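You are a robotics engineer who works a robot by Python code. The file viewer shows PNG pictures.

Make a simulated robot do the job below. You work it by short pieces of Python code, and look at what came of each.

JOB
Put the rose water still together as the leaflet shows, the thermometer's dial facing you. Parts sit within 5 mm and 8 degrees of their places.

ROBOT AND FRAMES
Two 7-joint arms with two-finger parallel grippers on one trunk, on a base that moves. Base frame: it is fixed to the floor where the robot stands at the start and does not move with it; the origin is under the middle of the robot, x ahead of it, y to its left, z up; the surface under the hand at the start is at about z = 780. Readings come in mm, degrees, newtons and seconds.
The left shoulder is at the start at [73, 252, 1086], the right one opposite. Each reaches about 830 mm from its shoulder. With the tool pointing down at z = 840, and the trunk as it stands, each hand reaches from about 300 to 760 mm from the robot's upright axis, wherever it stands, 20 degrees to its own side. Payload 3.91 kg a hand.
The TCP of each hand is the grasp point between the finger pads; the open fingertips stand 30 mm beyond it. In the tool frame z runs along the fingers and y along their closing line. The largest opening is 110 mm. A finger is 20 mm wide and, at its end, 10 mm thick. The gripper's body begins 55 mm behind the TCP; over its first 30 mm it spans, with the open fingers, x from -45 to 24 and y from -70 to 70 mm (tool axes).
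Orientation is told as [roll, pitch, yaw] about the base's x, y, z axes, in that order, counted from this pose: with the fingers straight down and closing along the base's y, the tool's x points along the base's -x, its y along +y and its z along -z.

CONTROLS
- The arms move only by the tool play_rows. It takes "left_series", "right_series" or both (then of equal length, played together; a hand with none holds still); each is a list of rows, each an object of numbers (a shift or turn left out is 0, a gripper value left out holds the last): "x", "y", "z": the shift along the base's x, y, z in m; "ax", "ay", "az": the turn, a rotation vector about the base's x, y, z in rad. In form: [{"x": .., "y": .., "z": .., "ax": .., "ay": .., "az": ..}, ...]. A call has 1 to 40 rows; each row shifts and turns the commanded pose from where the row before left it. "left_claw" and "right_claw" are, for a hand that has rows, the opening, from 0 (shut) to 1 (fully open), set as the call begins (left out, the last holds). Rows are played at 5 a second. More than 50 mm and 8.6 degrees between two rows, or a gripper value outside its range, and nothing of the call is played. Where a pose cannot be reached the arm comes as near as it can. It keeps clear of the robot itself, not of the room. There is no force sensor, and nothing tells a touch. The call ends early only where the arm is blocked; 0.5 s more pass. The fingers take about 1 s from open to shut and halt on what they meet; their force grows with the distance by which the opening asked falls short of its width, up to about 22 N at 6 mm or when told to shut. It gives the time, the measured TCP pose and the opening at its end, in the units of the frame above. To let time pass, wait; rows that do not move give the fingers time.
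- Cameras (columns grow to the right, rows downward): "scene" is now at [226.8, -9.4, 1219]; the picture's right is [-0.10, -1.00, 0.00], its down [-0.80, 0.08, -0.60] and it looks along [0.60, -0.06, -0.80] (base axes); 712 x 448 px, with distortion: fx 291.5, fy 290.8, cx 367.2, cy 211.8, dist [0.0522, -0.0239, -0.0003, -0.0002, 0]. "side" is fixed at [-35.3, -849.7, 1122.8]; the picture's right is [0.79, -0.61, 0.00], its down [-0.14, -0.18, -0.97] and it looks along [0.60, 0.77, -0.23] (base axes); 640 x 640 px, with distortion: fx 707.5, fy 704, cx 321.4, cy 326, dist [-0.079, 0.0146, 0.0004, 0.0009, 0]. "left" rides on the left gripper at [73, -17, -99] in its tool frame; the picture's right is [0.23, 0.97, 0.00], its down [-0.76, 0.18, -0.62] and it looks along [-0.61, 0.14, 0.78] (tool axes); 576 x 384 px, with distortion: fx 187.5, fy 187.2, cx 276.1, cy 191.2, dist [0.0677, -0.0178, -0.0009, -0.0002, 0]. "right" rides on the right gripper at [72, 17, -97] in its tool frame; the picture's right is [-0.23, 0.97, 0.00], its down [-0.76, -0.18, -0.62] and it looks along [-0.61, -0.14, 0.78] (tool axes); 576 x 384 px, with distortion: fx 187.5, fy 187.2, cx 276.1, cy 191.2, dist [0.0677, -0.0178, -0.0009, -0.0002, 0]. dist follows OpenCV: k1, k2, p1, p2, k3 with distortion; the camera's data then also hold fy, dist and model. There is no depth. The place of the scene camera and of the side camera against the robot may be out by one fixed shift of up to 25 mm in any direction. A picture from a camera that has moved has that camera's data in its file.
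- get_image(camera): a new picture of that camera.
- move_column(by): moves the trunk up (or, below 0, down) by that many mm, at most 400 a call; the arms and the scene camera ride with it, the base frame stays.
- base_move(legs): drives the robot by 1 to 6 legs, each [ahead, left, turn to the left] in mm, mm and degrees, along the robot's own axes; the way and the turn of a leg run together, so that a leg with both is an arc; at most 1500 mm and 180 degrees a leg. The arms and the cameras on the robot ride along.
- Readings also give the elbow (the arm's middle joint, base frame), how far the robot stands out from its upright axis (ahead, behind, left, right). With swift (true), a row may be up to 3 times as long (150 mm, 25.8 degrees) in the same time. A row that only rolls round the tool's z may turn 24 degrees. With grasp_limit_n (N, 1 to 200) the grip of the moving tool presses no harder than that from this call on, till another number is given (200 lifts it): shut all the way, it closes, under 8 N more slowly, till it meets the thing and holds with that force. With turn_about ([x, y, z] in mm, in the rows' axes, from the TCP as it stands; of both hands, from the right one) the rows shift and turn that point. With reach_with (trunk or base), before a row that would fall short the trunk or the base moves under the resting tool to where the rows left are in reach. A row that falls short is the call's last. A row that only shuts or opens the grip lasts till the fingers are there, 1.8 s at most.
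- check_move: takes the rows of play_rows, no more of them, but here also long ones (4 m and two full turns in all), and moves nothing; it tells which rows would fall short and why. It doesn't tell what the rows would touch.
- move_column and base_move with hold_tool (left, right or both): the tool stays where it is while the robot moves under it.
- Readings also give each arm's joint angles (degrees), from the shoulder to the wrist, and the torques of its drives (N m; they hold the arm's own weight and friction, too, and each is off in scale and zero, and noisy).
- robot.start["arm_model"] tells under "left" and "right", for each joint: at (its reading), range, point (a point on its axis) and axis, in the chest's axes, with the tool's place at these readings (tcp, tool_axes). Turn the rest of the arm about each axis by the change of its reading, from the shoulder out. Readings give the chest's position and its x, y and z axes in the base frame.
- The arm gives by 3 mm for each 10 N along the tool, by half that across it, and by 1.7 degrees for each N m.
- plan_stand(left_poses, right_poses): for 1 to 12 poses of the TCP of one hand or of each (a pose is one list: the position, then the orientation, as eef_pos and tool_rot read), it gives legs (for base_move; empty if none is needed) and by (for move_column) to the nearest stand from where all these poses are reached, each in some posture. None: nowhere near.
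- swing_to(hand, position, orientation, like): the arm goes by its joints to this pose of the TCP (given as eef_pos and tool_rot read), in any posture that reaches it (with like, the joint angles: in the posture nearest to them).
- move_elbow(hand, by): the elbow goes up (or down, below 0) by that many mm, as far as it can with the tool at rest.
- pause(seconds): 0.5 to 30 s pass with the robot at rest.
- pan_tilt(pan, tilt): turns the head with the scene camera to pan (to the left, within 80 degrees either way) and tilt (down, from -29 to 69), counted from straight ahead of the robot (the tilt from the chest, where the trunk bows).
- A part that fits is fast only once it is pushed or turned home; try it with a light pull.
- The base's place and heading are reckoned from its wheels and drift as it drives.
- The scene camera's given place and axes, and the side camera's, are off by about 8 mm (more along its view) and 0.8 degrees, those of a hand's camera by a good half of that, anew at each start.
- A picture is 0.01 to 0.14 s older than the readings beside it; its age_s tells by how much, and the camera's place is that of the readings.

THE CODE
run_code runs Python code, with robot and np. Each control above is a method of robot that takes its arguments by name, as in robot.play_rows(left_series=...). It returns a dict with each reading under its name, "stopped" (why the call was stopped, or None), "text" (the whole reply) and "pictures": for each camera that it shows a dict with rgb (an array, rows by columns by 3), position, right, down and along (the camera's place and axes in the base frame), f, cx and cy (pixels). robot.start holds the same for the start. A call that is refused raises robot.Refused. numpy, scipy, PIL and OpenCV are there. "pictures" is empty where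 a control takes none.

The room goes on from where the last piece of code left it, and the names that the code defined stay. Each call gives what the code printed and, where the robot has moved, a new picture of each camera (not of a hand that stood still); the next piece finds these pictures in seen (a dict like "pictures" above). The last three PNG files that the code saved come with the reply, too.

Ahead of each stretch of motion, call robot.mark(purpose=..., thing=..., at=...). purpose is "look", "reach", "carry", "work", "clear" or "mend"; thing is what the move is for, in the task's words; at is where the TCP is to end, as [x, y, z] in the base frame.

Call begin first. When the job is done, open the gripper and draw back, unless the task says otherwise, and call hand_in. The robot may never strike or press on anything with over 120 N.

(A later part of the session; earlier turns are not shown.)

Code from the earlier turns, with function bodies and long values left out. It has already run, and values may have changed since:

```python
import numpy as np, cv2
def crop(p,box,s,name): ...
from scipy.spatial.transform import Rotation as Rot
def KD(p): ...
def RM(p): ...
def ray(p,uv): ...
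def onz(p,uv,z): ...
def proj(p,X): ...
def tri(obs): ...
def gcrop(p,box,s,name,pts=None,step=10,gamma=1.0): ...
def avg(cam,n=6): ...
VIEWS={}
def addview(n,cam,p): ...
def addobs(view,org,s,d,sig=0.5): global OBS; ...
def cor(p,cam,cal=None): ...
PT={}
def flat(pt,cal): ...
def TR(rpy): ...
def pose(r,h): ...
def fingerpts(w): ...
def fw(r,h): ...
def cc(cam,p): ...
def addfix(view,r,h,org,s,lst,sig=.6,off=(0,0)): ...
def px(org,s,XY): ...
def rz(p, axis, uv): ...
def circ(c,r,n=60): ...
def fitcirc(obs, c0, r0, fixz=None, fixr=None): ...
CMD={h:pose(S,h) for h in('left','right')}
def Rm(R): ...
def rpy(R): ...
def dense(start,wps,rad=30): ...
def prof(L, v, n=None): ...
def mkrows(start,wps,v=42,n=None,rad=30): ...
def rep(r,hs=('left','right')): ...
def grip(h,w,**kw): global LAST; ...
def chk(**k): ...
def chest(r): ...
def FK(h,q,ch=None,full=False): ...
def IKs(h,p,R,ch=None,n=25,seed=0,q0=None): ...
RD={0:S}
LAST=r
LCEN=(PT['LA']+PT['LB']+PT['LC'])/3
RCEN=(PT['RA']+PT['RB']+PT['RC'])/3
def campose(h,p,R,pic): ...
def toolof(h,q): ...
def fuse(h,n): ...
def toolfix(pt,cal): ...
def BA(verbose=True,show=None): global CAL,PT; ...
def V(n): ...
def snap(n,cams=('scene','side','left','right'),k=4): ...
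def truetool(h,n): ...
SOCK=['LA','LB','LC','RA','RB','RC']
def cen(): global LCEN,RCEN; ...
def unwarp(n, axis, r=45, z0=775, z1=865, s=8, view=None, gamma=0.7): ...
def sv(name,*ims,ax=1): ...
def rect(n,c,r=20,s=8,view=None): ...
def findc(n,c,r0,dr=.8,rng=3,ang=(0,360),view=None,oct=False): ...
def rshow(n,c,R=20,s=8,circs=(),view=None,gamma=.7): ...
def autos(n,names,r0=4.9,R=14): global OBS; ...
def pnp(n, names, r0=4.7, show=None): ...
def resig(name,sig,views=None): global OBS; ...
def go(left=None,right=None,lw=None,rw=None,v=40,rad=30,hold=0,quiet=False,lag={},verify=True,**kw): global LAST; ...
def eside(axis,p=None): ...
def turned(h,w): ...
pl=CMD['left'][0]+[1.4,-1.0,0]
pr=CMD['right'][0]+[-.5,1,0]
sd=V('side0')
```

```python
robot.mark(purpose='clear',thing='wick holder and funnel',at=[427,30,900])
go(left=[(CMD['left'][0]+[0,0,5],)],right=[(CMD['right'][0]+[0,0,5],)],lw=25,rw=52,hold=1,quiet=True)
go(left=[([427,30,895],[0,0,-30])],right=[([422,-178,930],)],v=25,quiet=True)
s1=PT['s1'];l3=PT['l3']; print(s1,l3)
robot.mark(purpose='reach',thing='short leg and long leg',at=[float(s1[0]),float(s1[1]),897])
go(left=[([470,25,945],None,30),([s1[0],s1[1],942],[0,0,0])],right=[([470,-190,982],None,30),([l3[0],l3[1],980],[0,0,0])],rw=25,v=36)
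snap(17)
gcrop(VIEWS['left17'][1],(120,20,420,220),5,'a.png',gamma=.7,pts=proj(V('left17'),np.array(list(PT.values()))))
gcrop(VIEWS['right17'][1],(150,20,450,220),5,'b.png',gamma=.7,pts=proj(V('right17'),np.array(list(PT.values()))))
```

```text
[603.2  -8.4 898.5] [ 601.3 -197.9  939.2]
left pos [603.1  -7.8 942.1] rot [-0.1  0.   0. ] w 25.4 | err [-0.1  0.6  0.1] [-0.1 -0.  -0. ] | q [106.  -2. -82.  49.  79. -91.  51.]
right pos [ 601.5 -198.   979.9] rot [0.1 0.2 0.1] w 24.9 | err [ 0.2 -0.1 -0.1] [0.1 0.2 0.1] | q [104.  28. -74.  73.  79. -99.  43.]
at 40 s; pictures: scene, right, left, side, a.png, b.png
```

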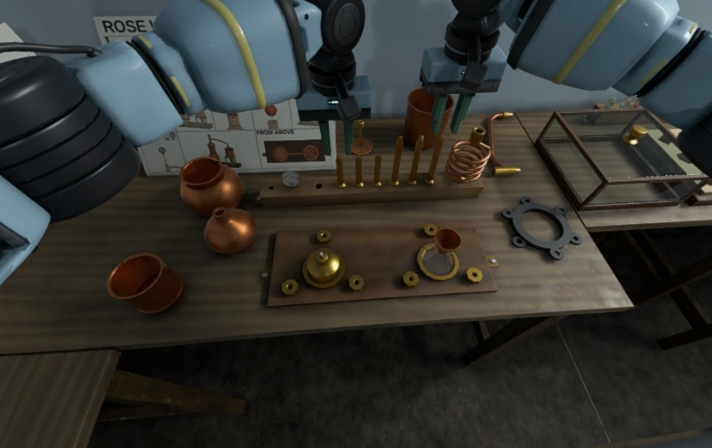

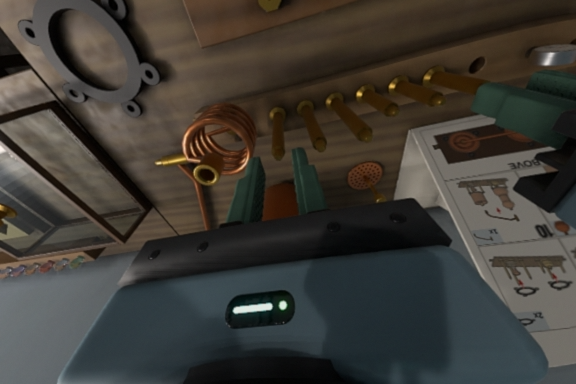

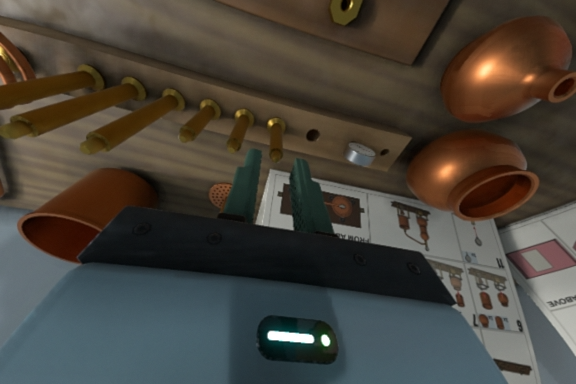

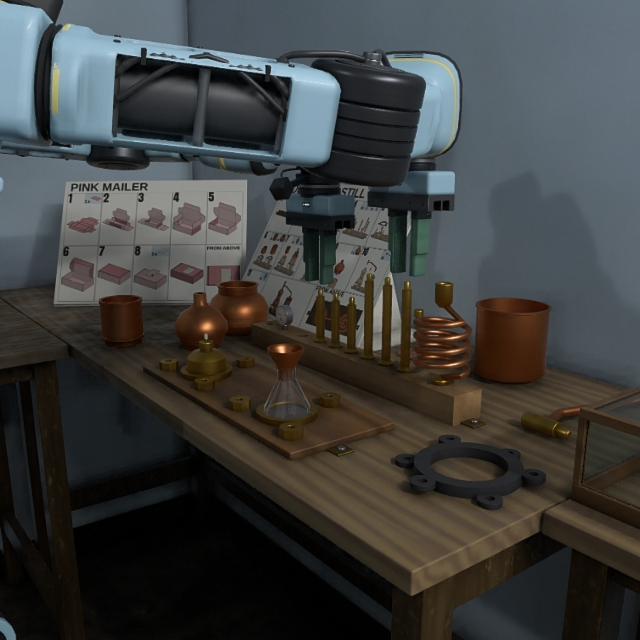

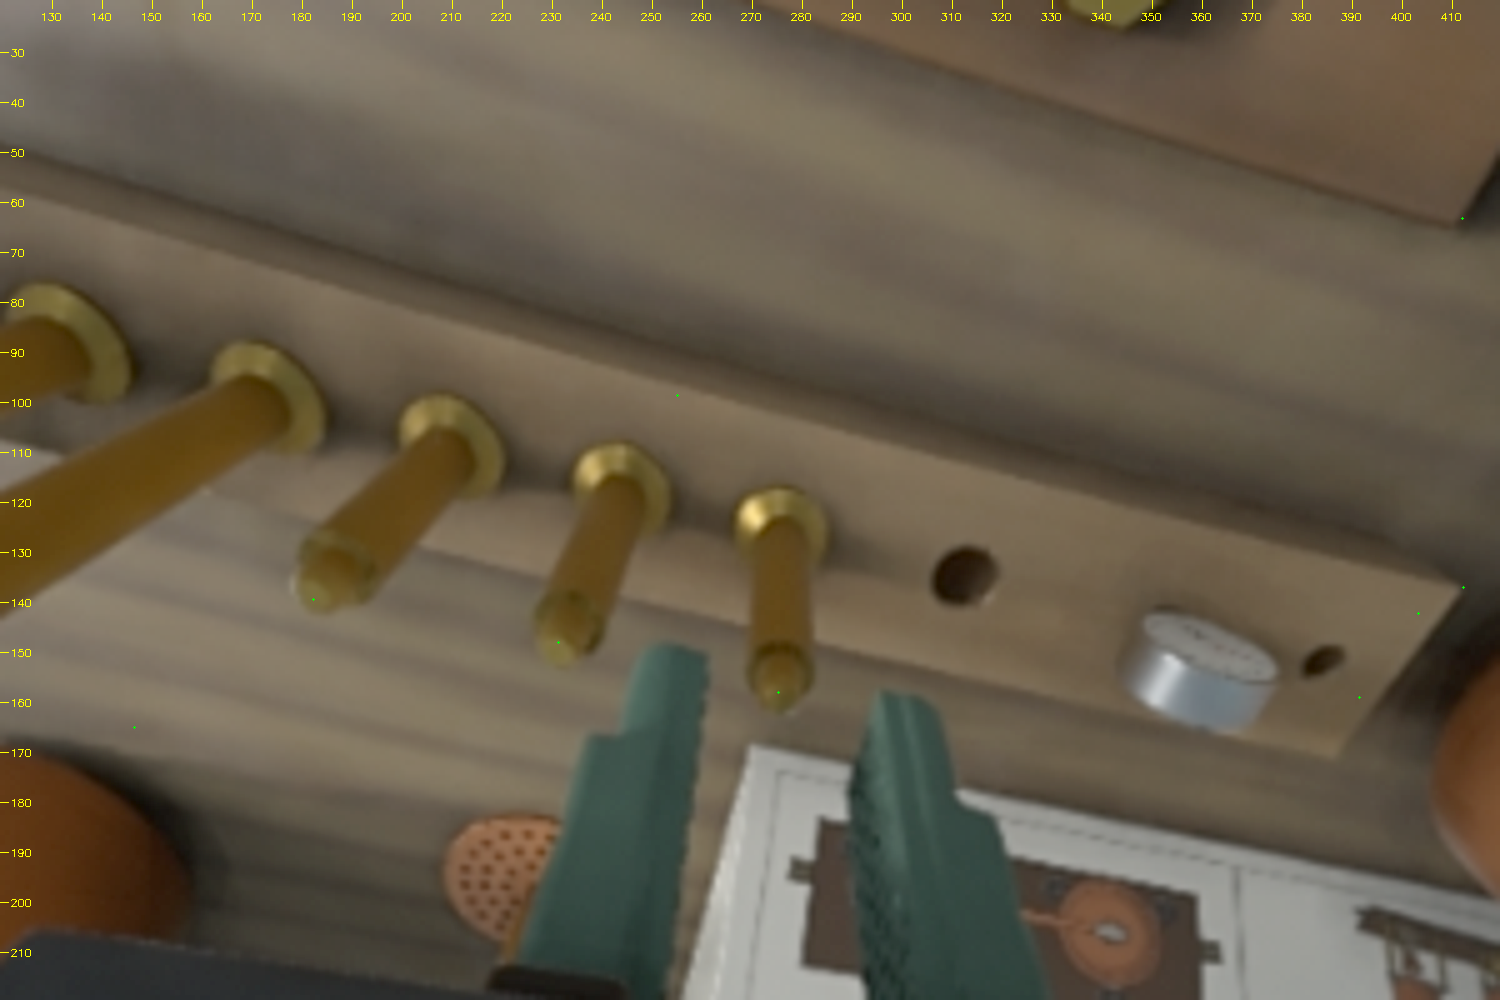

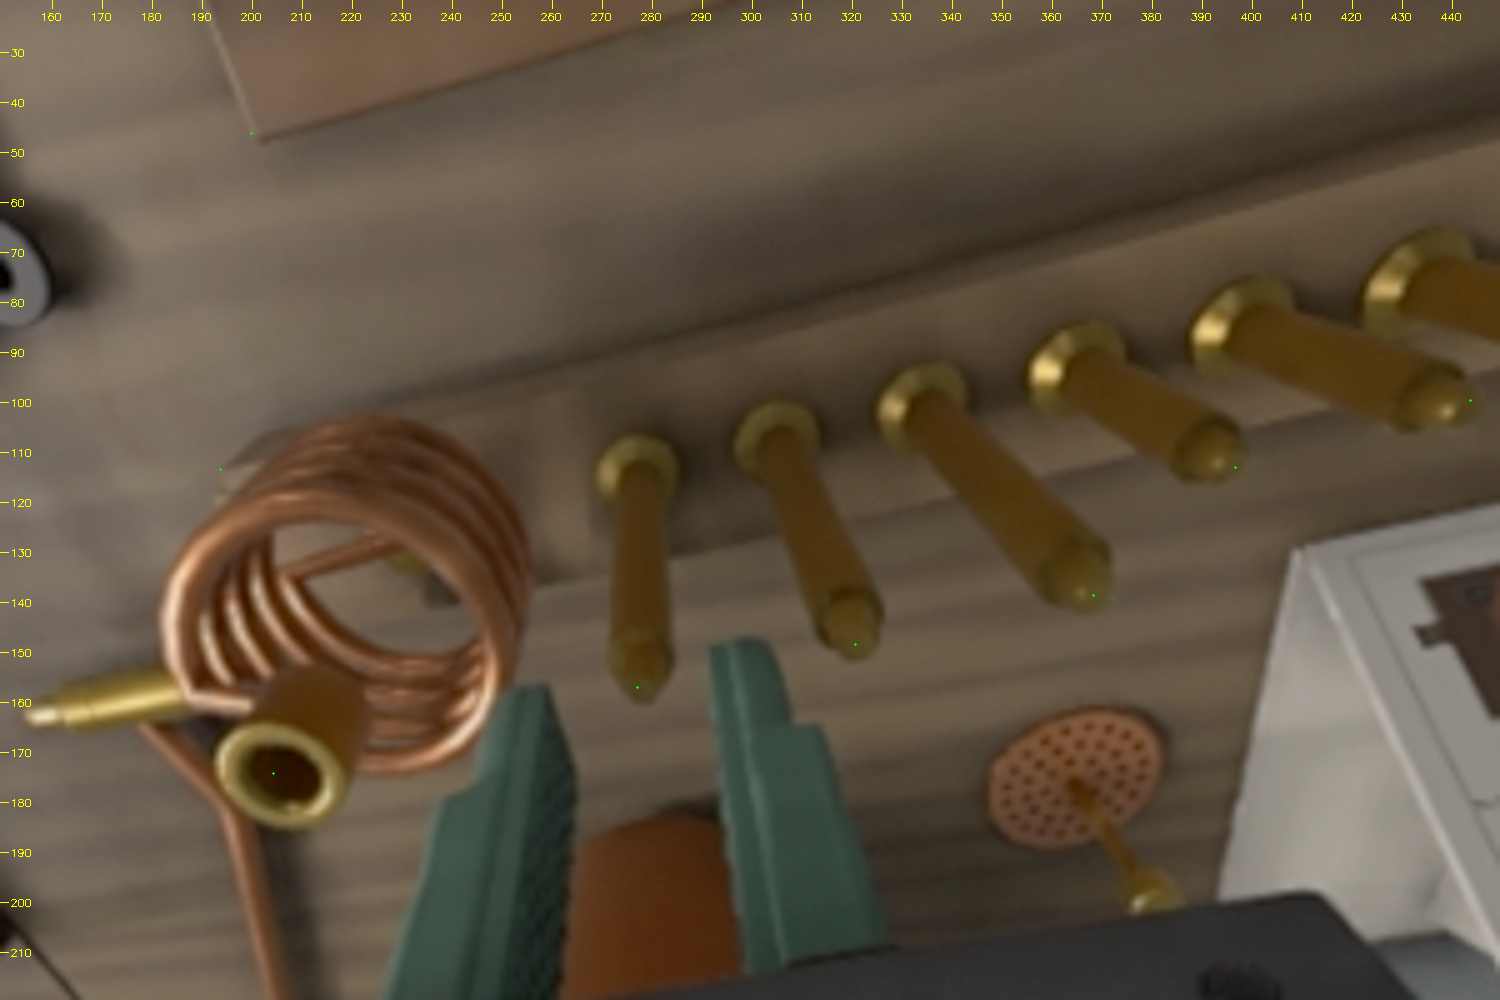

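```python
addobs('left17',(120,20),5,dict(s1=(779,698),s2=(561,648),s3=(316,596),s1f=(781,527),s2f=(622,487),s3f=(452,444),l1f=(268,398),rNL=(1460,591),bFL=(1457,227)),.6)
addobs('right17',(150,20),5,dict(l3=(641,688),l2=(856,642),l1=(1090,592),s3=(1222,462),s2=(1455,407),coil=(283,776),l3f=(638,471),l2f=(777,439),l1f=(923,406),s3f=(1077,368),s2f=(1241,327),bFR=(258,142)),.6)
addobs('right10',(130,40),5.5,dict(s1f=(591,393),s2f=(371,232)),.6)
autos('left17',['LA'])
BA(show=['s1','s2','s3','l1','l2','l3','s1f','s2f','s3f','l1f','coil']+SOCK); cen()
print(onz(V('right17'),px((150,20),5,[(638,471),(777,439)]),PT['s2f'][2]))
for h in('left','right'): print(truetool(h,17)[0]-CMD[h][0])
```

```text
left17 LA [1.8 1.2 0. ] r 4.50
scene0 rms 0.39 [('s1', array([-0.1,  1.2])), ('s2', array([-0. ,  1.3]))] shift [-0. -0. -0.] [-0.02  0.02  0.  ]
side0 rms 0.50 [('s1', array([-0.5,  1.4])), ('s2', array([-0.7,  1.6])), ('s3', array([-0.1,  1.6]))] shift [-0. -0. -0.] [-0.01  0.    0.01]
left0 rms 0.40 [] shift [0.2 0.2 0.6] [-0.01 -0.05 -0.04]
right0 rms 0.57 [('bFL', array([-1.9,  2.4]))] shift [0.2 0.4 0.4] [ 0.03 -0.08  0.03]
left1 rms 0.27 [] shift [0.5 0.9 0.8] [ 0.02 -0.04  0.02]
right1 rms 0.34 [('bFL', array([-1. ,  1.2]))] shift [ 0.  -0.1 -0. ] [-0.08  0.01 -0.03]
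right2 rms 0.20 [] shift [-0.3  0.  -0.1] [ 0.02  0.02 -0.05]
left4 rms 0.31 [] shift [0.3 0.5 0.5] [ 0.1  -0.02  0.05]
left5 rms 0.13 [] shift [-0.   0.1 -0.3] [0.   0.02 0.  ]
left6 rms 0.67 [('bFL', array([-1. , -1.9]))] shift [-0.6  0.4 -0.3] [ 0.02  0.05 -0.05]
right6 rms 0.25 [] shift [ 0.1 -1.  -0.7] [-0.08 -0.01  0.02]
left10 rms 0.15 [] shift [0.5 0.2 0. ] [ 0.01 -0.07  0.04]
right10 rms 0.34 [] shift [-0.3 -0.6  0.8] [-0.01  0.03 -0.02]
left17 rms 0.33 [] shift [-0.8 -0.6  0.5] [-0.04  0.06  0.05]
right17 rms 0.22 [] shift [-0.5 -0.   0.8] [ 0.    0.05 -0.02]
fingers [ 0.4  0.1  0.6 -0.6 -1.7 -0.6 -0.9  0.   0.6 -0.1 -0.8 -0.3 -0.6  0.3 -0.6 -0.3 -0.5  0.9  1.7  0.2  2.3 -0.9]
scene [ 6.57 16.96 19.71 -0.92  0.79 -0.88] [1.32 1.17 0.81 0.17 0.16 0.12]
side [-4.21 20.81  0.58 -0.37 -0.29 -0.05] [1.59 1.77 1.74 0.14 0.14 0.14]
left [ 0.71 -0.67 -2.08 -0.04 -0.17 -0.12] [0.3  0.38 0.5  0.12 0.07 0.07]
right [  0.16   1.87 -10.67   0.01  -0.32   0.18] [0.44 0.42 0.56 0.11 0.1  0.08]
LA [491.8  30.1 799.9] [0.4 0.3 0.5]
LB [393.5  88.5 799.9] [0.4 0.4 0.5]
LC [392.  -25.6 799.9] [0.4 0.4 0.5]
RA [ 488.5 -179.6  799.9] [0.5 0.5 0.5]
RB [ 390.8 -120.9  799.9] [0.4 0.4 0.5]
RC [ 388.8 -235.4  799.9] [0.4 0.4 0.5]
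coil [ 600.8 -263.8  945. ] [0.8 0.6 0.9]
l1 [ 601.9 -122.7  939. ] [0.8 0.7 0.9]
l1f [ 601.6 -121.6  819.5] [0.8 0.7 1.8]
l2 [ 601.6 -160.   939. ] [0.8 0.7 0.9]
l3 [ 601.4 -197.6  939. ] [0.8 0.7 0.9]
s1 [604.1  -8.3 897. ] [0.6 0.5 0.9]
s1f [605.8  -8.3 809.7] [ 4.9  0.7 14.5]
s2 [603.6 -46.  897. ] [0.6 0.5 0.9]
s2f [602.9 -46.1 818.5] [0.7 0.5 1.6]
s3 [603.7 -84.3 897. ] [0.7 0.5 0.9]
s3f [601.9 -84.  819.2] [0.8 0.6 1.9]
[[ 599.7 -197.3  818.5]
 [ 600.5 -159.4  818.5]]
[-2.  -0.4 -0.1]
[-0.5 -0.5  0.9]
at 40 s; pictures: none, as the robot has not moved
```

```python
OFF={'left':np.array([-.9,.3,.8]),'right':np.array([.2,-.4,.2])}
pl=np.array([605.2,-8.4,894.]); pr=np.array([601.3,-197.1,935.])
go(left=[(pl,)],right=[(pr,)],v=18,quiet=True)
r=robot.play_rows(left_series=[dict(x=0.)],right_series=[dict(x=0.)],left_claw=0,right_claw=0); LAST=r; rep(r)
snap(18,('left','right'))
assert 8<LAST['left_grip_width']<14 and 8<LAST['right_grip_width']<14
robot.mark(purpose='carry',thing='short leg and long leg',at=[393.5,88.5,879])
tl=PT['LB']-OFF['left']; tr=PT['RB']-OFF['right']
go(left=[(pl+[0,0,50],None,18),(np.r_[tl[:2],935],None,20),(np.r_[tl[:2],900],)],right=[(pr+[0,0,50],None,18),([560,-190,985],None,30),([470,-128,980],None,30),(np.r_[tr[:2],975],None,20),(np.r_[tr[:2],941],)],v=32)
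snap(19)
sd=V('side0')
sv('a.png',gcrop(VIEWS['left19'][1],(240,85,320,195),8,None,gamma=.7),gcrop(VIEWS['right19'][1],(240,85,320,195),8,None,gamma=.7))
sv('b.png',unwarp('side19',PT['LB'],25,780,880,9,view=sd),unwarp('side19',PT['RB'],25,780,880,9,view=sd),unwarp('scene19',PT['LB'],25,780,880,9),unwarp('scene19',PT['RB'],25,780,880,9))
```

```text
left pos [605.3  -7.2 894.1] rot [ 0.  -0.1 -0.1] w 12.5 | err [0.1 1.2 0.1] [-0.  -0.1 -0.1] | q [103.  -3. -86.  45.  79. -86.  49.]
right pos [ 600.5 -197.5  935.2] rot [0.  0.2 0.2] w 12.2 | err [-0.8 -0.4  0.2] [-0.   0.2  0.2] | q [102.  28. -77.  73.  78. -94.  43.]
left pos [395.7  89.7 900.8] rot [ 0.  -0.1 -0.1] w 12.5 | err [1.3 1.5 0.8] [-0.  -0.1 -0.1] | q [ 98.  30. -87. 117.  75. -92.  86.]
right pos [ 392.3 -119.9  941.1] rot [-0.1  0.1  0.2] w 12.2 | err [1.7 0.6 0.1] [-0.1  0.1  0.2] | q [  96.   35.  -77.  122.   79. -100.   84.]
at 45 s; pictures: scene, right, left, side, a.png, b.png
```

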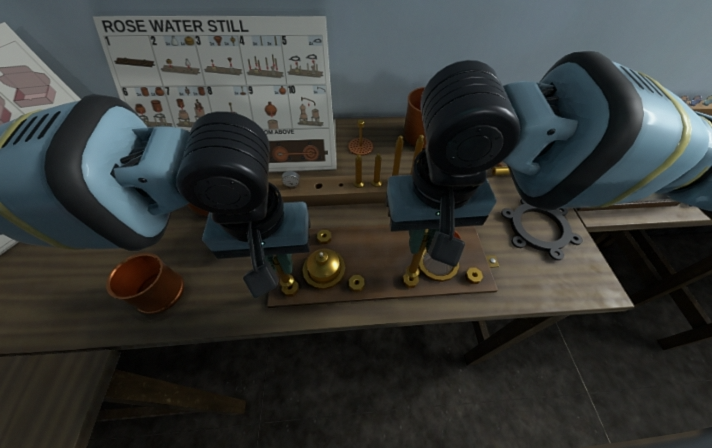

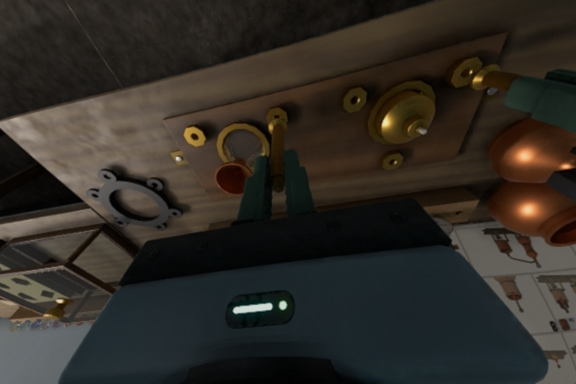

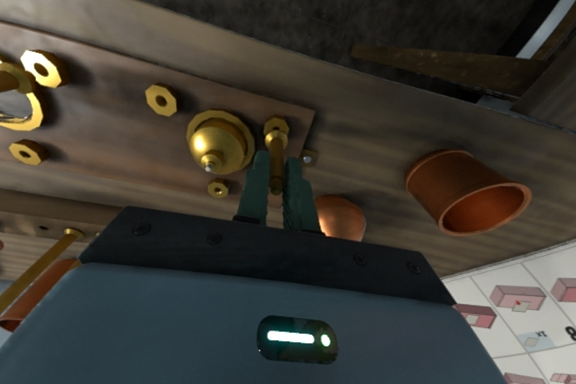

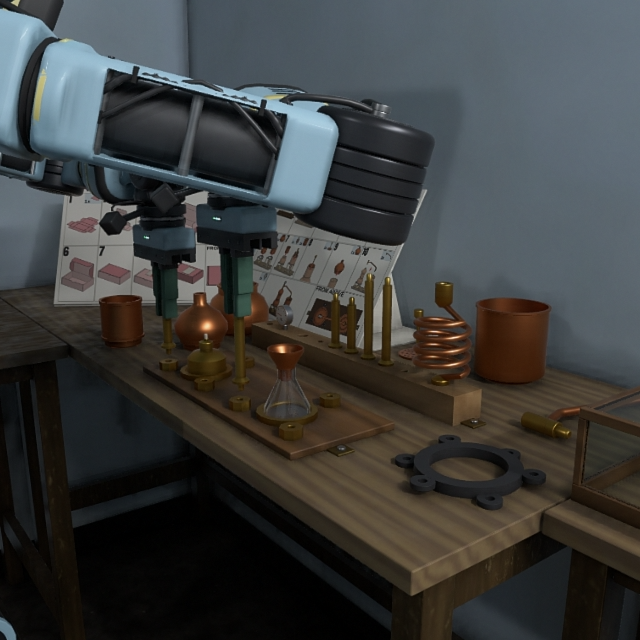

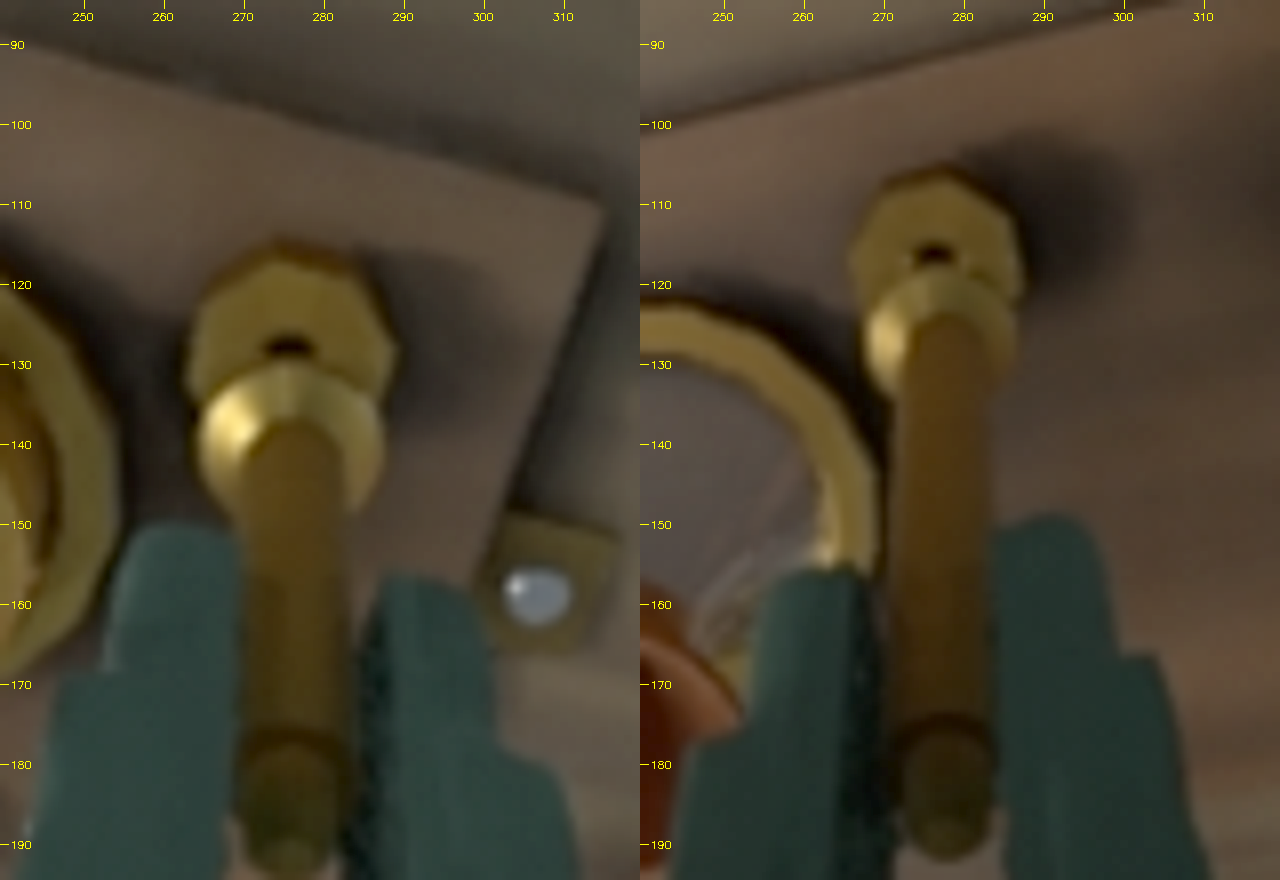

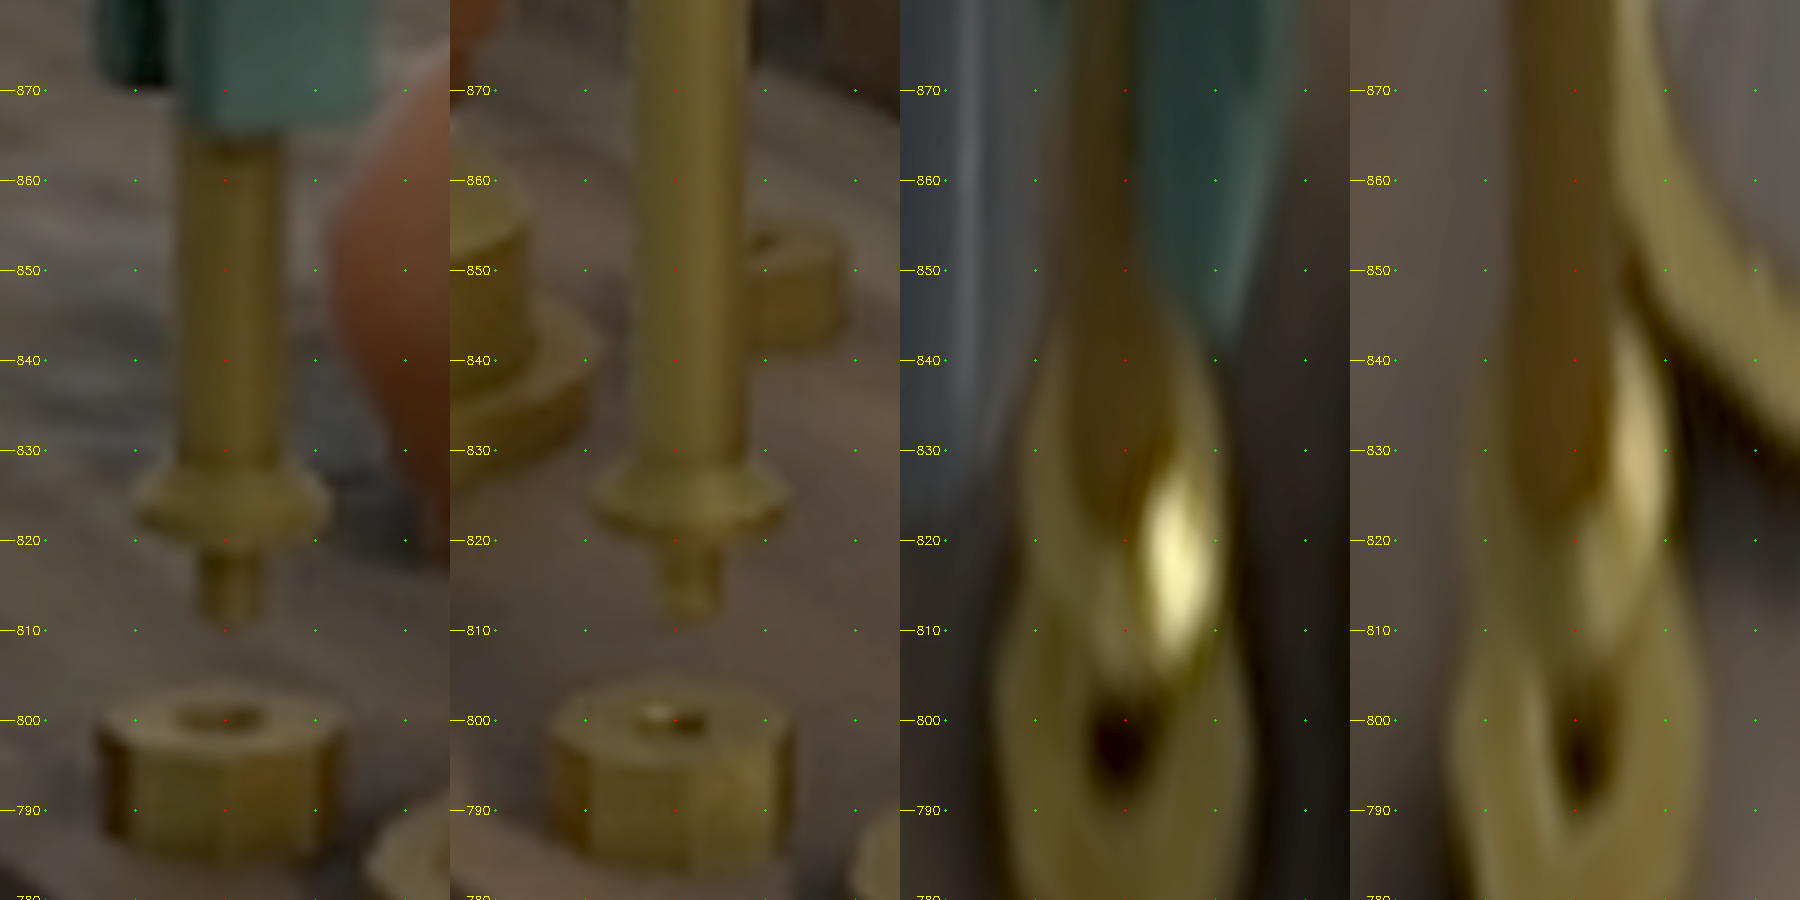

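```python
def legerr(h,n,sock,others,dz):
    v=h+str(n); pnp(v,others); p,R=truetool(h,n); zf=p[2]-dz
    c,r=findc(v,np.r_[p[:2],zf],11,.5,ang=(70,290))
    cs,rs=findc(v,PT[sock],4.6,.1,rng=1.5,ang=(130,230))
    print(h,'tool',p,'tool-cmd',p-CMD[h][0],'flange',c,'r %.1f'%r,'flange-tool',(c-p)[:2],'flange-socket',(c-PT[sock])[:2],'hole seen',(cs-PT[sock])[:2],'along side %.1f'%((c-PT[sock])[:2]@eside(PT[sock])))
    return (c-PT[sock])[:2],[rshow(v,np.r_[PT[sock][:2],zf],18,9,[(c,r)]),rshow(v,PT[sock],18,9,[(PT[sock],4.7),(PT[sock],13)])]
el,i1=legerr('left',19,'LB',['LA','LC','RB'],76.5); er,i2=legerr('right',19,'RB',['LC','RC','LA'],116.5)
sv('a.png',*(i1+i2))
```

```text
left19 shift [ 0.5 -0.2 -0.5] res 0.36
left tool [394.7  88.4 899.5] tool-cmd [ 0.3  0.2 -0.5] flange [395.8  88.7 823. ] r 11.5 flange-tool [1.1 0.3] flange-socket [2.3 0.2] hole seen [ 0.5 -0.4] along side 2.0
right19 shift [-0.5 -0.3  0.2] res 0.27
right tool [ 391.7 -121.   941. ] tool-cmd [ 1.1 -0.5  0. ] flange [ 393.7 -121.1  824.5] r 11.2 flange-tool [ 2.1 -0.1] flange-socket [ 3.  -0.2] hole seen [-0.2 -0.4] along side 2.7
at 45 s; pictures: a.png
```

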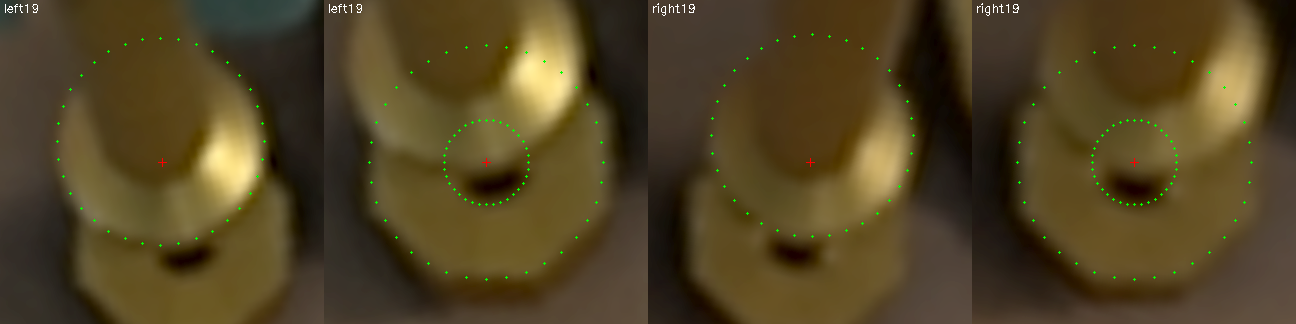

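```python
pl=CMD['left'][0]+[-1.5,-.1,0]; pr=CMD['right'][0]+[-2.4,.1,0]
robot.mark(purpose='work',thing='legs into their sockets',at=[float(pl[0]),float(pl[1]),878])
go(left=[(pl+[0,0,-5],None,1),(np.r_[pl[:2],872.5],)],right=[(pr+[0,0,-5],None,1),(np.r_[pr[:2],913.5],)],v=6)
snap(20)
for h in('left','right'): print(RD[19][h+'_joint torques'],LAST[h+'_joint torques'])
sd=V('side0')
sv('b.png',unwarp('side20',PT['LB'],25,780,880,9,view=sd),unwarp('side20',PT['RB'],25,780,880,9,view=sd))
```

```text
left pos [392.8  87.  878.3] rot [ 0.  -0.1 -0.1] w 12.5 | err [-0.1 -1.1  5.8] [-0.  -0.1 -0.1] | q [ 95.  30. -88. 116.  72. -90.  86.]
right pos [ 388.8 -121.5  918.7] rot [-0.2  0.1  0.1] w 12.2 | err [ 0.6 -1.1  5.2] [-0.2  0.1  0.1] | q [ 93.  35. -79. 122.  75. -98.  84.]
[15.87, 3.58, 6.52, 4.2, -0.06, 0.13, -0.08] [10.89, 3.38, 3.15, 3.28, -0.03, 0.54, -0.1]
[20.01, -0.17, 10.0, 1.58, -0.09, 0.03, -0.03] [13.8, -0.85, 5.38, 0.81, 0.03, 0.71, 0.12]
at 46 s; pictures: scene, right, left, side, b.png
```

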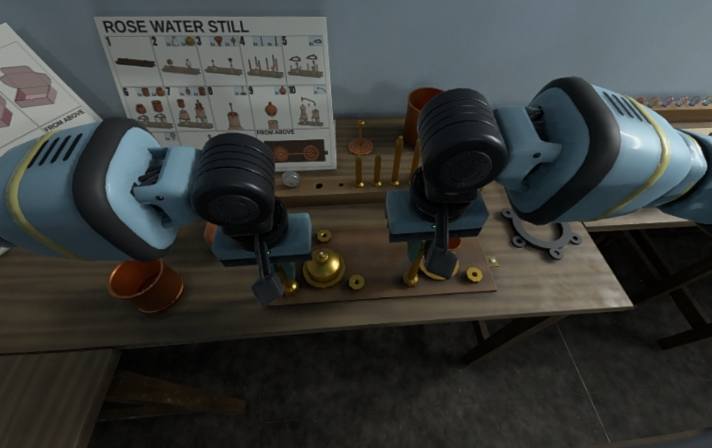

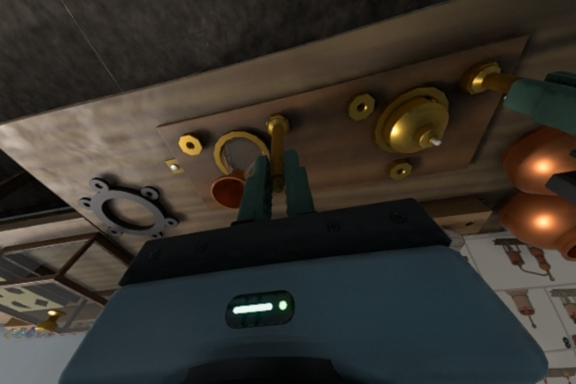

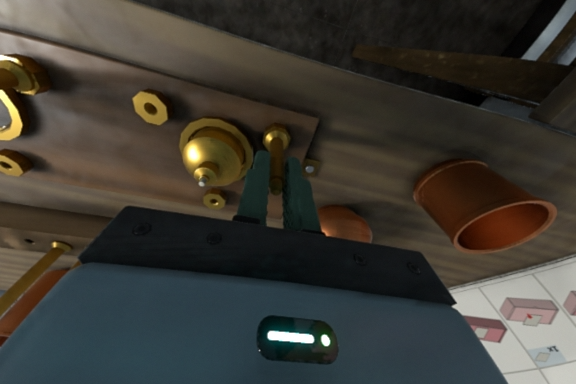

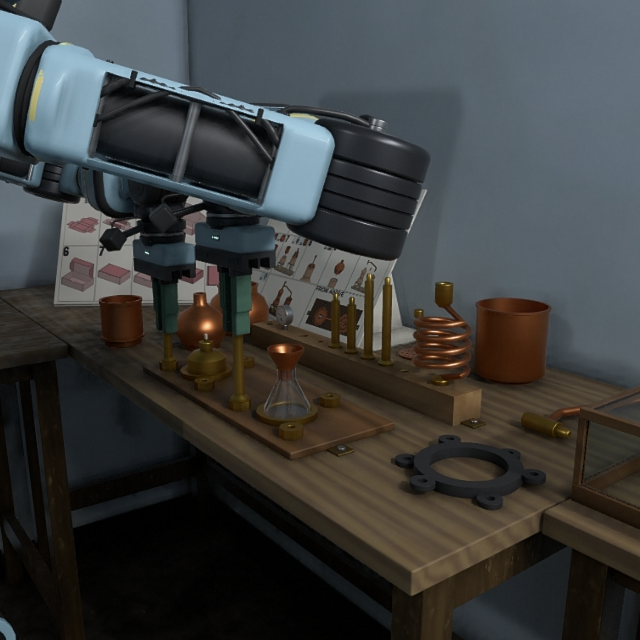

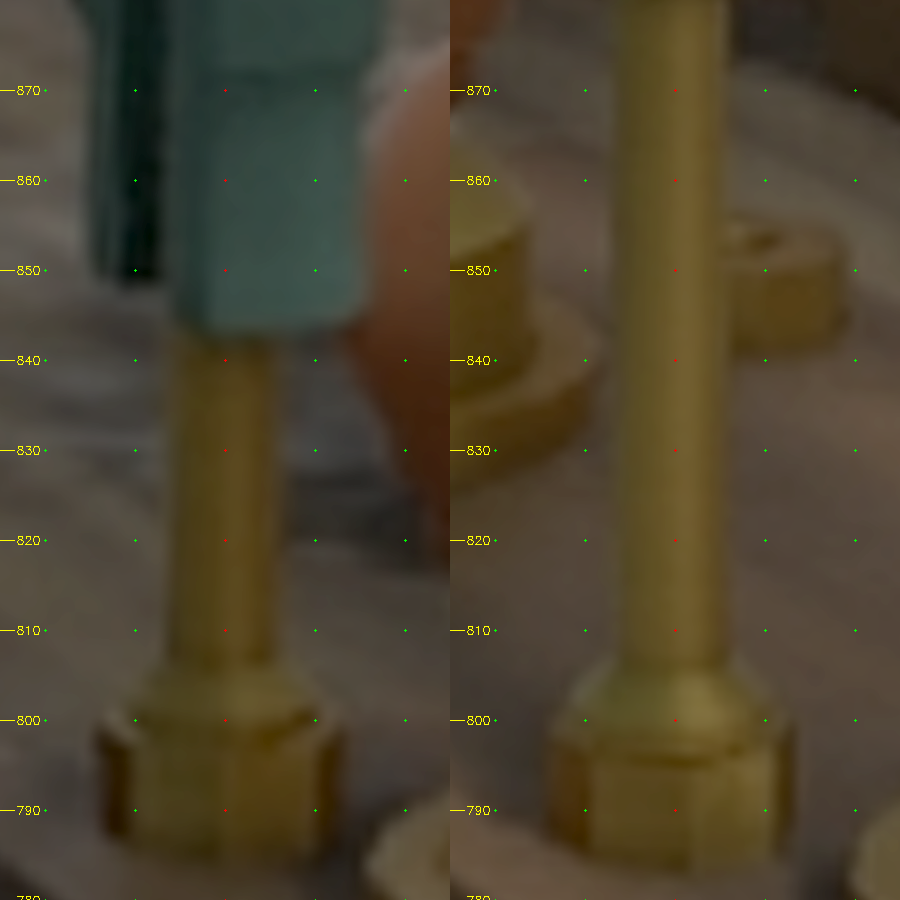

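```python
def go(left=None,right=None,lw=None,rw=None,v=40,rad=30,hold=0,quiet=False,lag={},rel={},verify=True,**kw):
    # rel: hand -> mm to ease off a pressed fit while the fingers open
    global LAST
    W={h:w for h,w in(('left',left),('right',right)) if w is not None}
    pre={h:([dict(z=rel[h]/1000.),dict(x=0.),dict(x=0.)] if h in rel else [])+[dict(x=0.)]*lag.get(h,0) for h in W}
    st={h:(CMD[h][0]+[0,0,rel.get(h,0)],CMD[h][1]) for h in W}
    vv=v if isinstance(v,dict) else {h:v for h in W}
    n=max(len(mkrows(st[h],W[h],vv[h],None,rad)[0])+len(pre[h]) for h in W)
    a={};end={}
    for h in W:
        rows,end[h]=mkrows(st[h],W[h],vv[h],n-len(pre[h]),rad); a[h+'_series']=pre[h]+rows+[dict(x=0.)]*hold
    if verify and n>2:
        t=robot.check_move(**a)['text']
        if 'every row is in reach' not in t: raise RuntimeError(t)
    if lw is not None:a['left_claw']=min(1,lw/110)
    if rw is not None:a['right_claw']=min(1,rw/110)
    r=robot.play_rows(**a,**kw); LAST=r
    for h in W: CMD[h]=end[h]
    if not quiet or r['stopped']: rep(r,W)
    if r['stopped']: raise RuntimeError('stopped')
    return r
def up(h,z,rad=12): return (np.r_[CMD[h][0][:2],z],None,rad)
robot.mark(purpose='reach',thing='second short leg',at=[604,-46,894])
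go(left=[up('left',940),([590,-40,945],None,15),([604.4,-46,935],)],right=[up('right',985),([455,-215,990],)],lw=25,rw=25,rel={'left':5,'right':5},v=36)
snap(21,('left','side'))
print(truetool('left',21)[0]-CMD['left'][0])
sv('a.png',gcrop(VIEWS['left21'][1],(200,100,330,190),8,None,gamma=.7,pts=proj(V('left21'),np.array([PT[k] for k in['s2','s3','s2f','s3f']]))),gcrop(VIEWS['side21'][1],(140,290,320,430),5,None,gamma=.7))
```

```text
left pos [605.8 -46.1 935.7] rot [-0.1  0.  -0.1] w 25.2 | err [ 1.4 -0.1  0.7] [-0.1  0.  -0.1] | q [106. -11. -83.  36.  79. -89.  47.]
right pos [ 455.1 -215.1  990.8] rot [-0.2  0.1  0.1] w 25.3 | err [ 0.1 -0.1  0.8] [-0.2  0.1  0.1] | q [ 103.   47.  -75.  113.   86. -100.   65.]
[ 1.  -0.2  0.3]
at 50 s; pictures: scene, right, left, side, a.png
```

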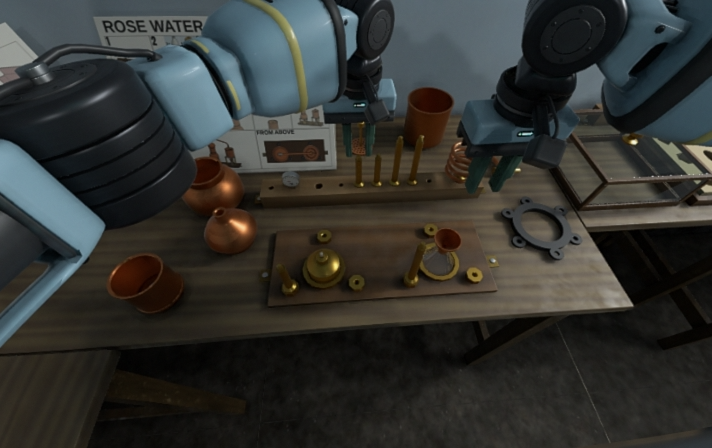

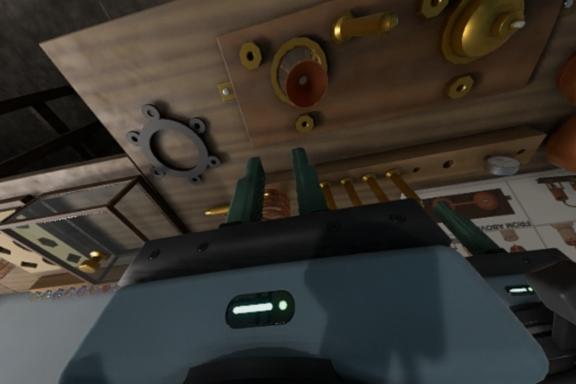

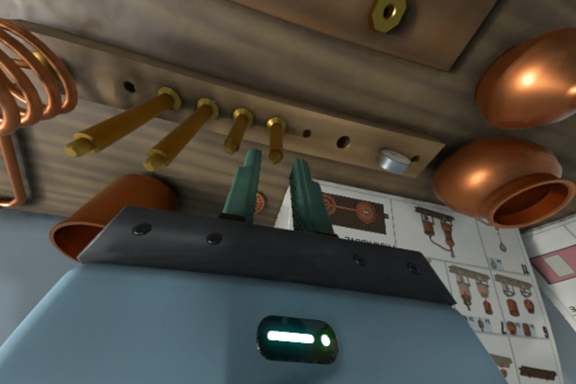

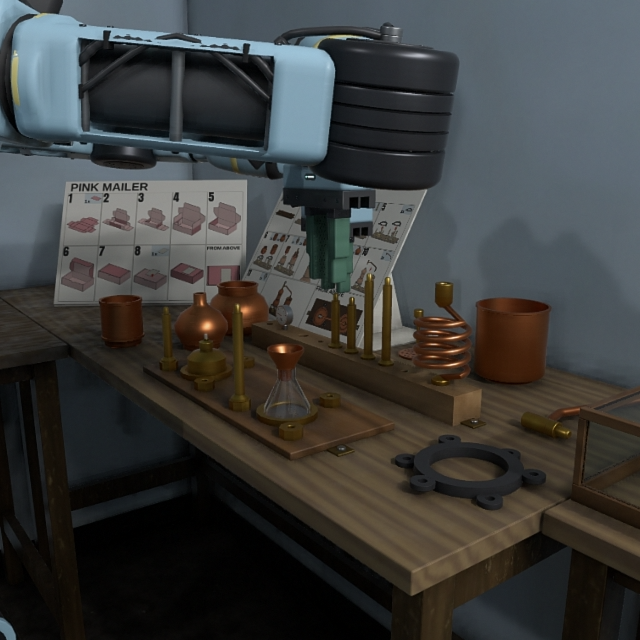

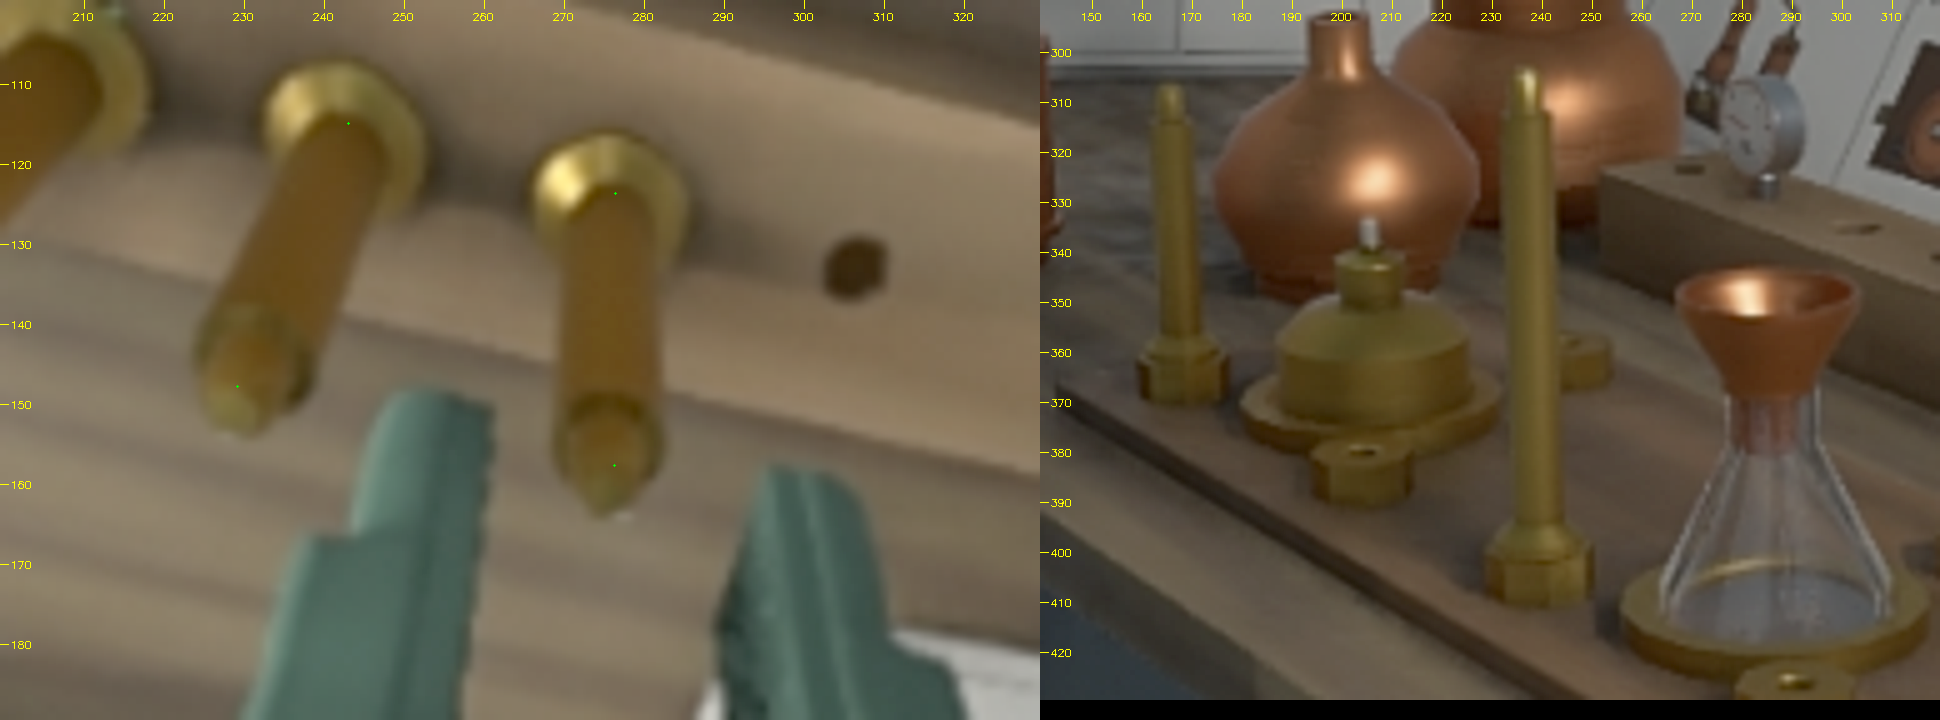

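```python
pl=np.r_[CMD['left'][0][:2],894.]
go(left=[(pl,)],v=18,quiet=True); grip('left',0)
assert 8<LAST['left_grip_width']<14
robot.mark(purpose='carry',thing='second short leg',at=[392,-25.6,879])
tl=PT['LC']+[-.6,-.4,0]
go(left=[(pl+[0,0,50],None,18),(np.r_[tl[:2],935],None,20),(np.r_[tl[:2],900],)],right=[([590,-165,988],None,10),([602.2,-159.6,977],)],lag={'right':4},v=32)
snap(22)
el,i1=legerr('left',22,'LC',['LA','RA'],76.5)
sv('a.png',*i1,unwarp('side22',PT['LC'],25,780,840,9,view=V('side0')))
sv('b.png',gcrop(VIEWS['right22'][1],(250,90,380,180),8,None,gamma=.7,pts=proj(V('right22'),np.array([PT[k] for k in['l2','l1','l1f','s3f']]))))
```

```text
left pos [604.6 -44.6 893.2] rot [-0.1 -0.1 -0.1] w 12.5 | err [ 0.2  1.4 -0.8] [-0.1 -0.1 -0.1] | q [102. -12. -84.  33.  77. -86.  46.]
left pos [390.7 -25.8 901.7] rot [-0.1 -0.1 -0.1] w 12.5 | err [-0.7  0.2  1.7] [-0.1 -0.1 -0.1] | q [ 98.  10. -88. 104.  75. -93.  93.]
right pos [ 602.3 -161.6  977. ] rot [-0.2  0.1  0.1] w 25.3 | err [ 0.1 -2.   0. ] [-0.2  0.1  0.1] | q [106.  24. -77.  71.  80. -97.  46.]
left22 shift [-0.7  0.9  0.5] res 2.25
left tool [389.7 -24.5 901.1] tool-cmd [-1.6  1.5  1.1] flange [390.4 -24.1 824.6] r 11.3 flange-tool [0.6 0.4] flange-socket [-1.6  1.5] hole seen [1. 1.] along side -2.1
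at 55 s; pictures: scene, right, left, side, a.png, b.png
```

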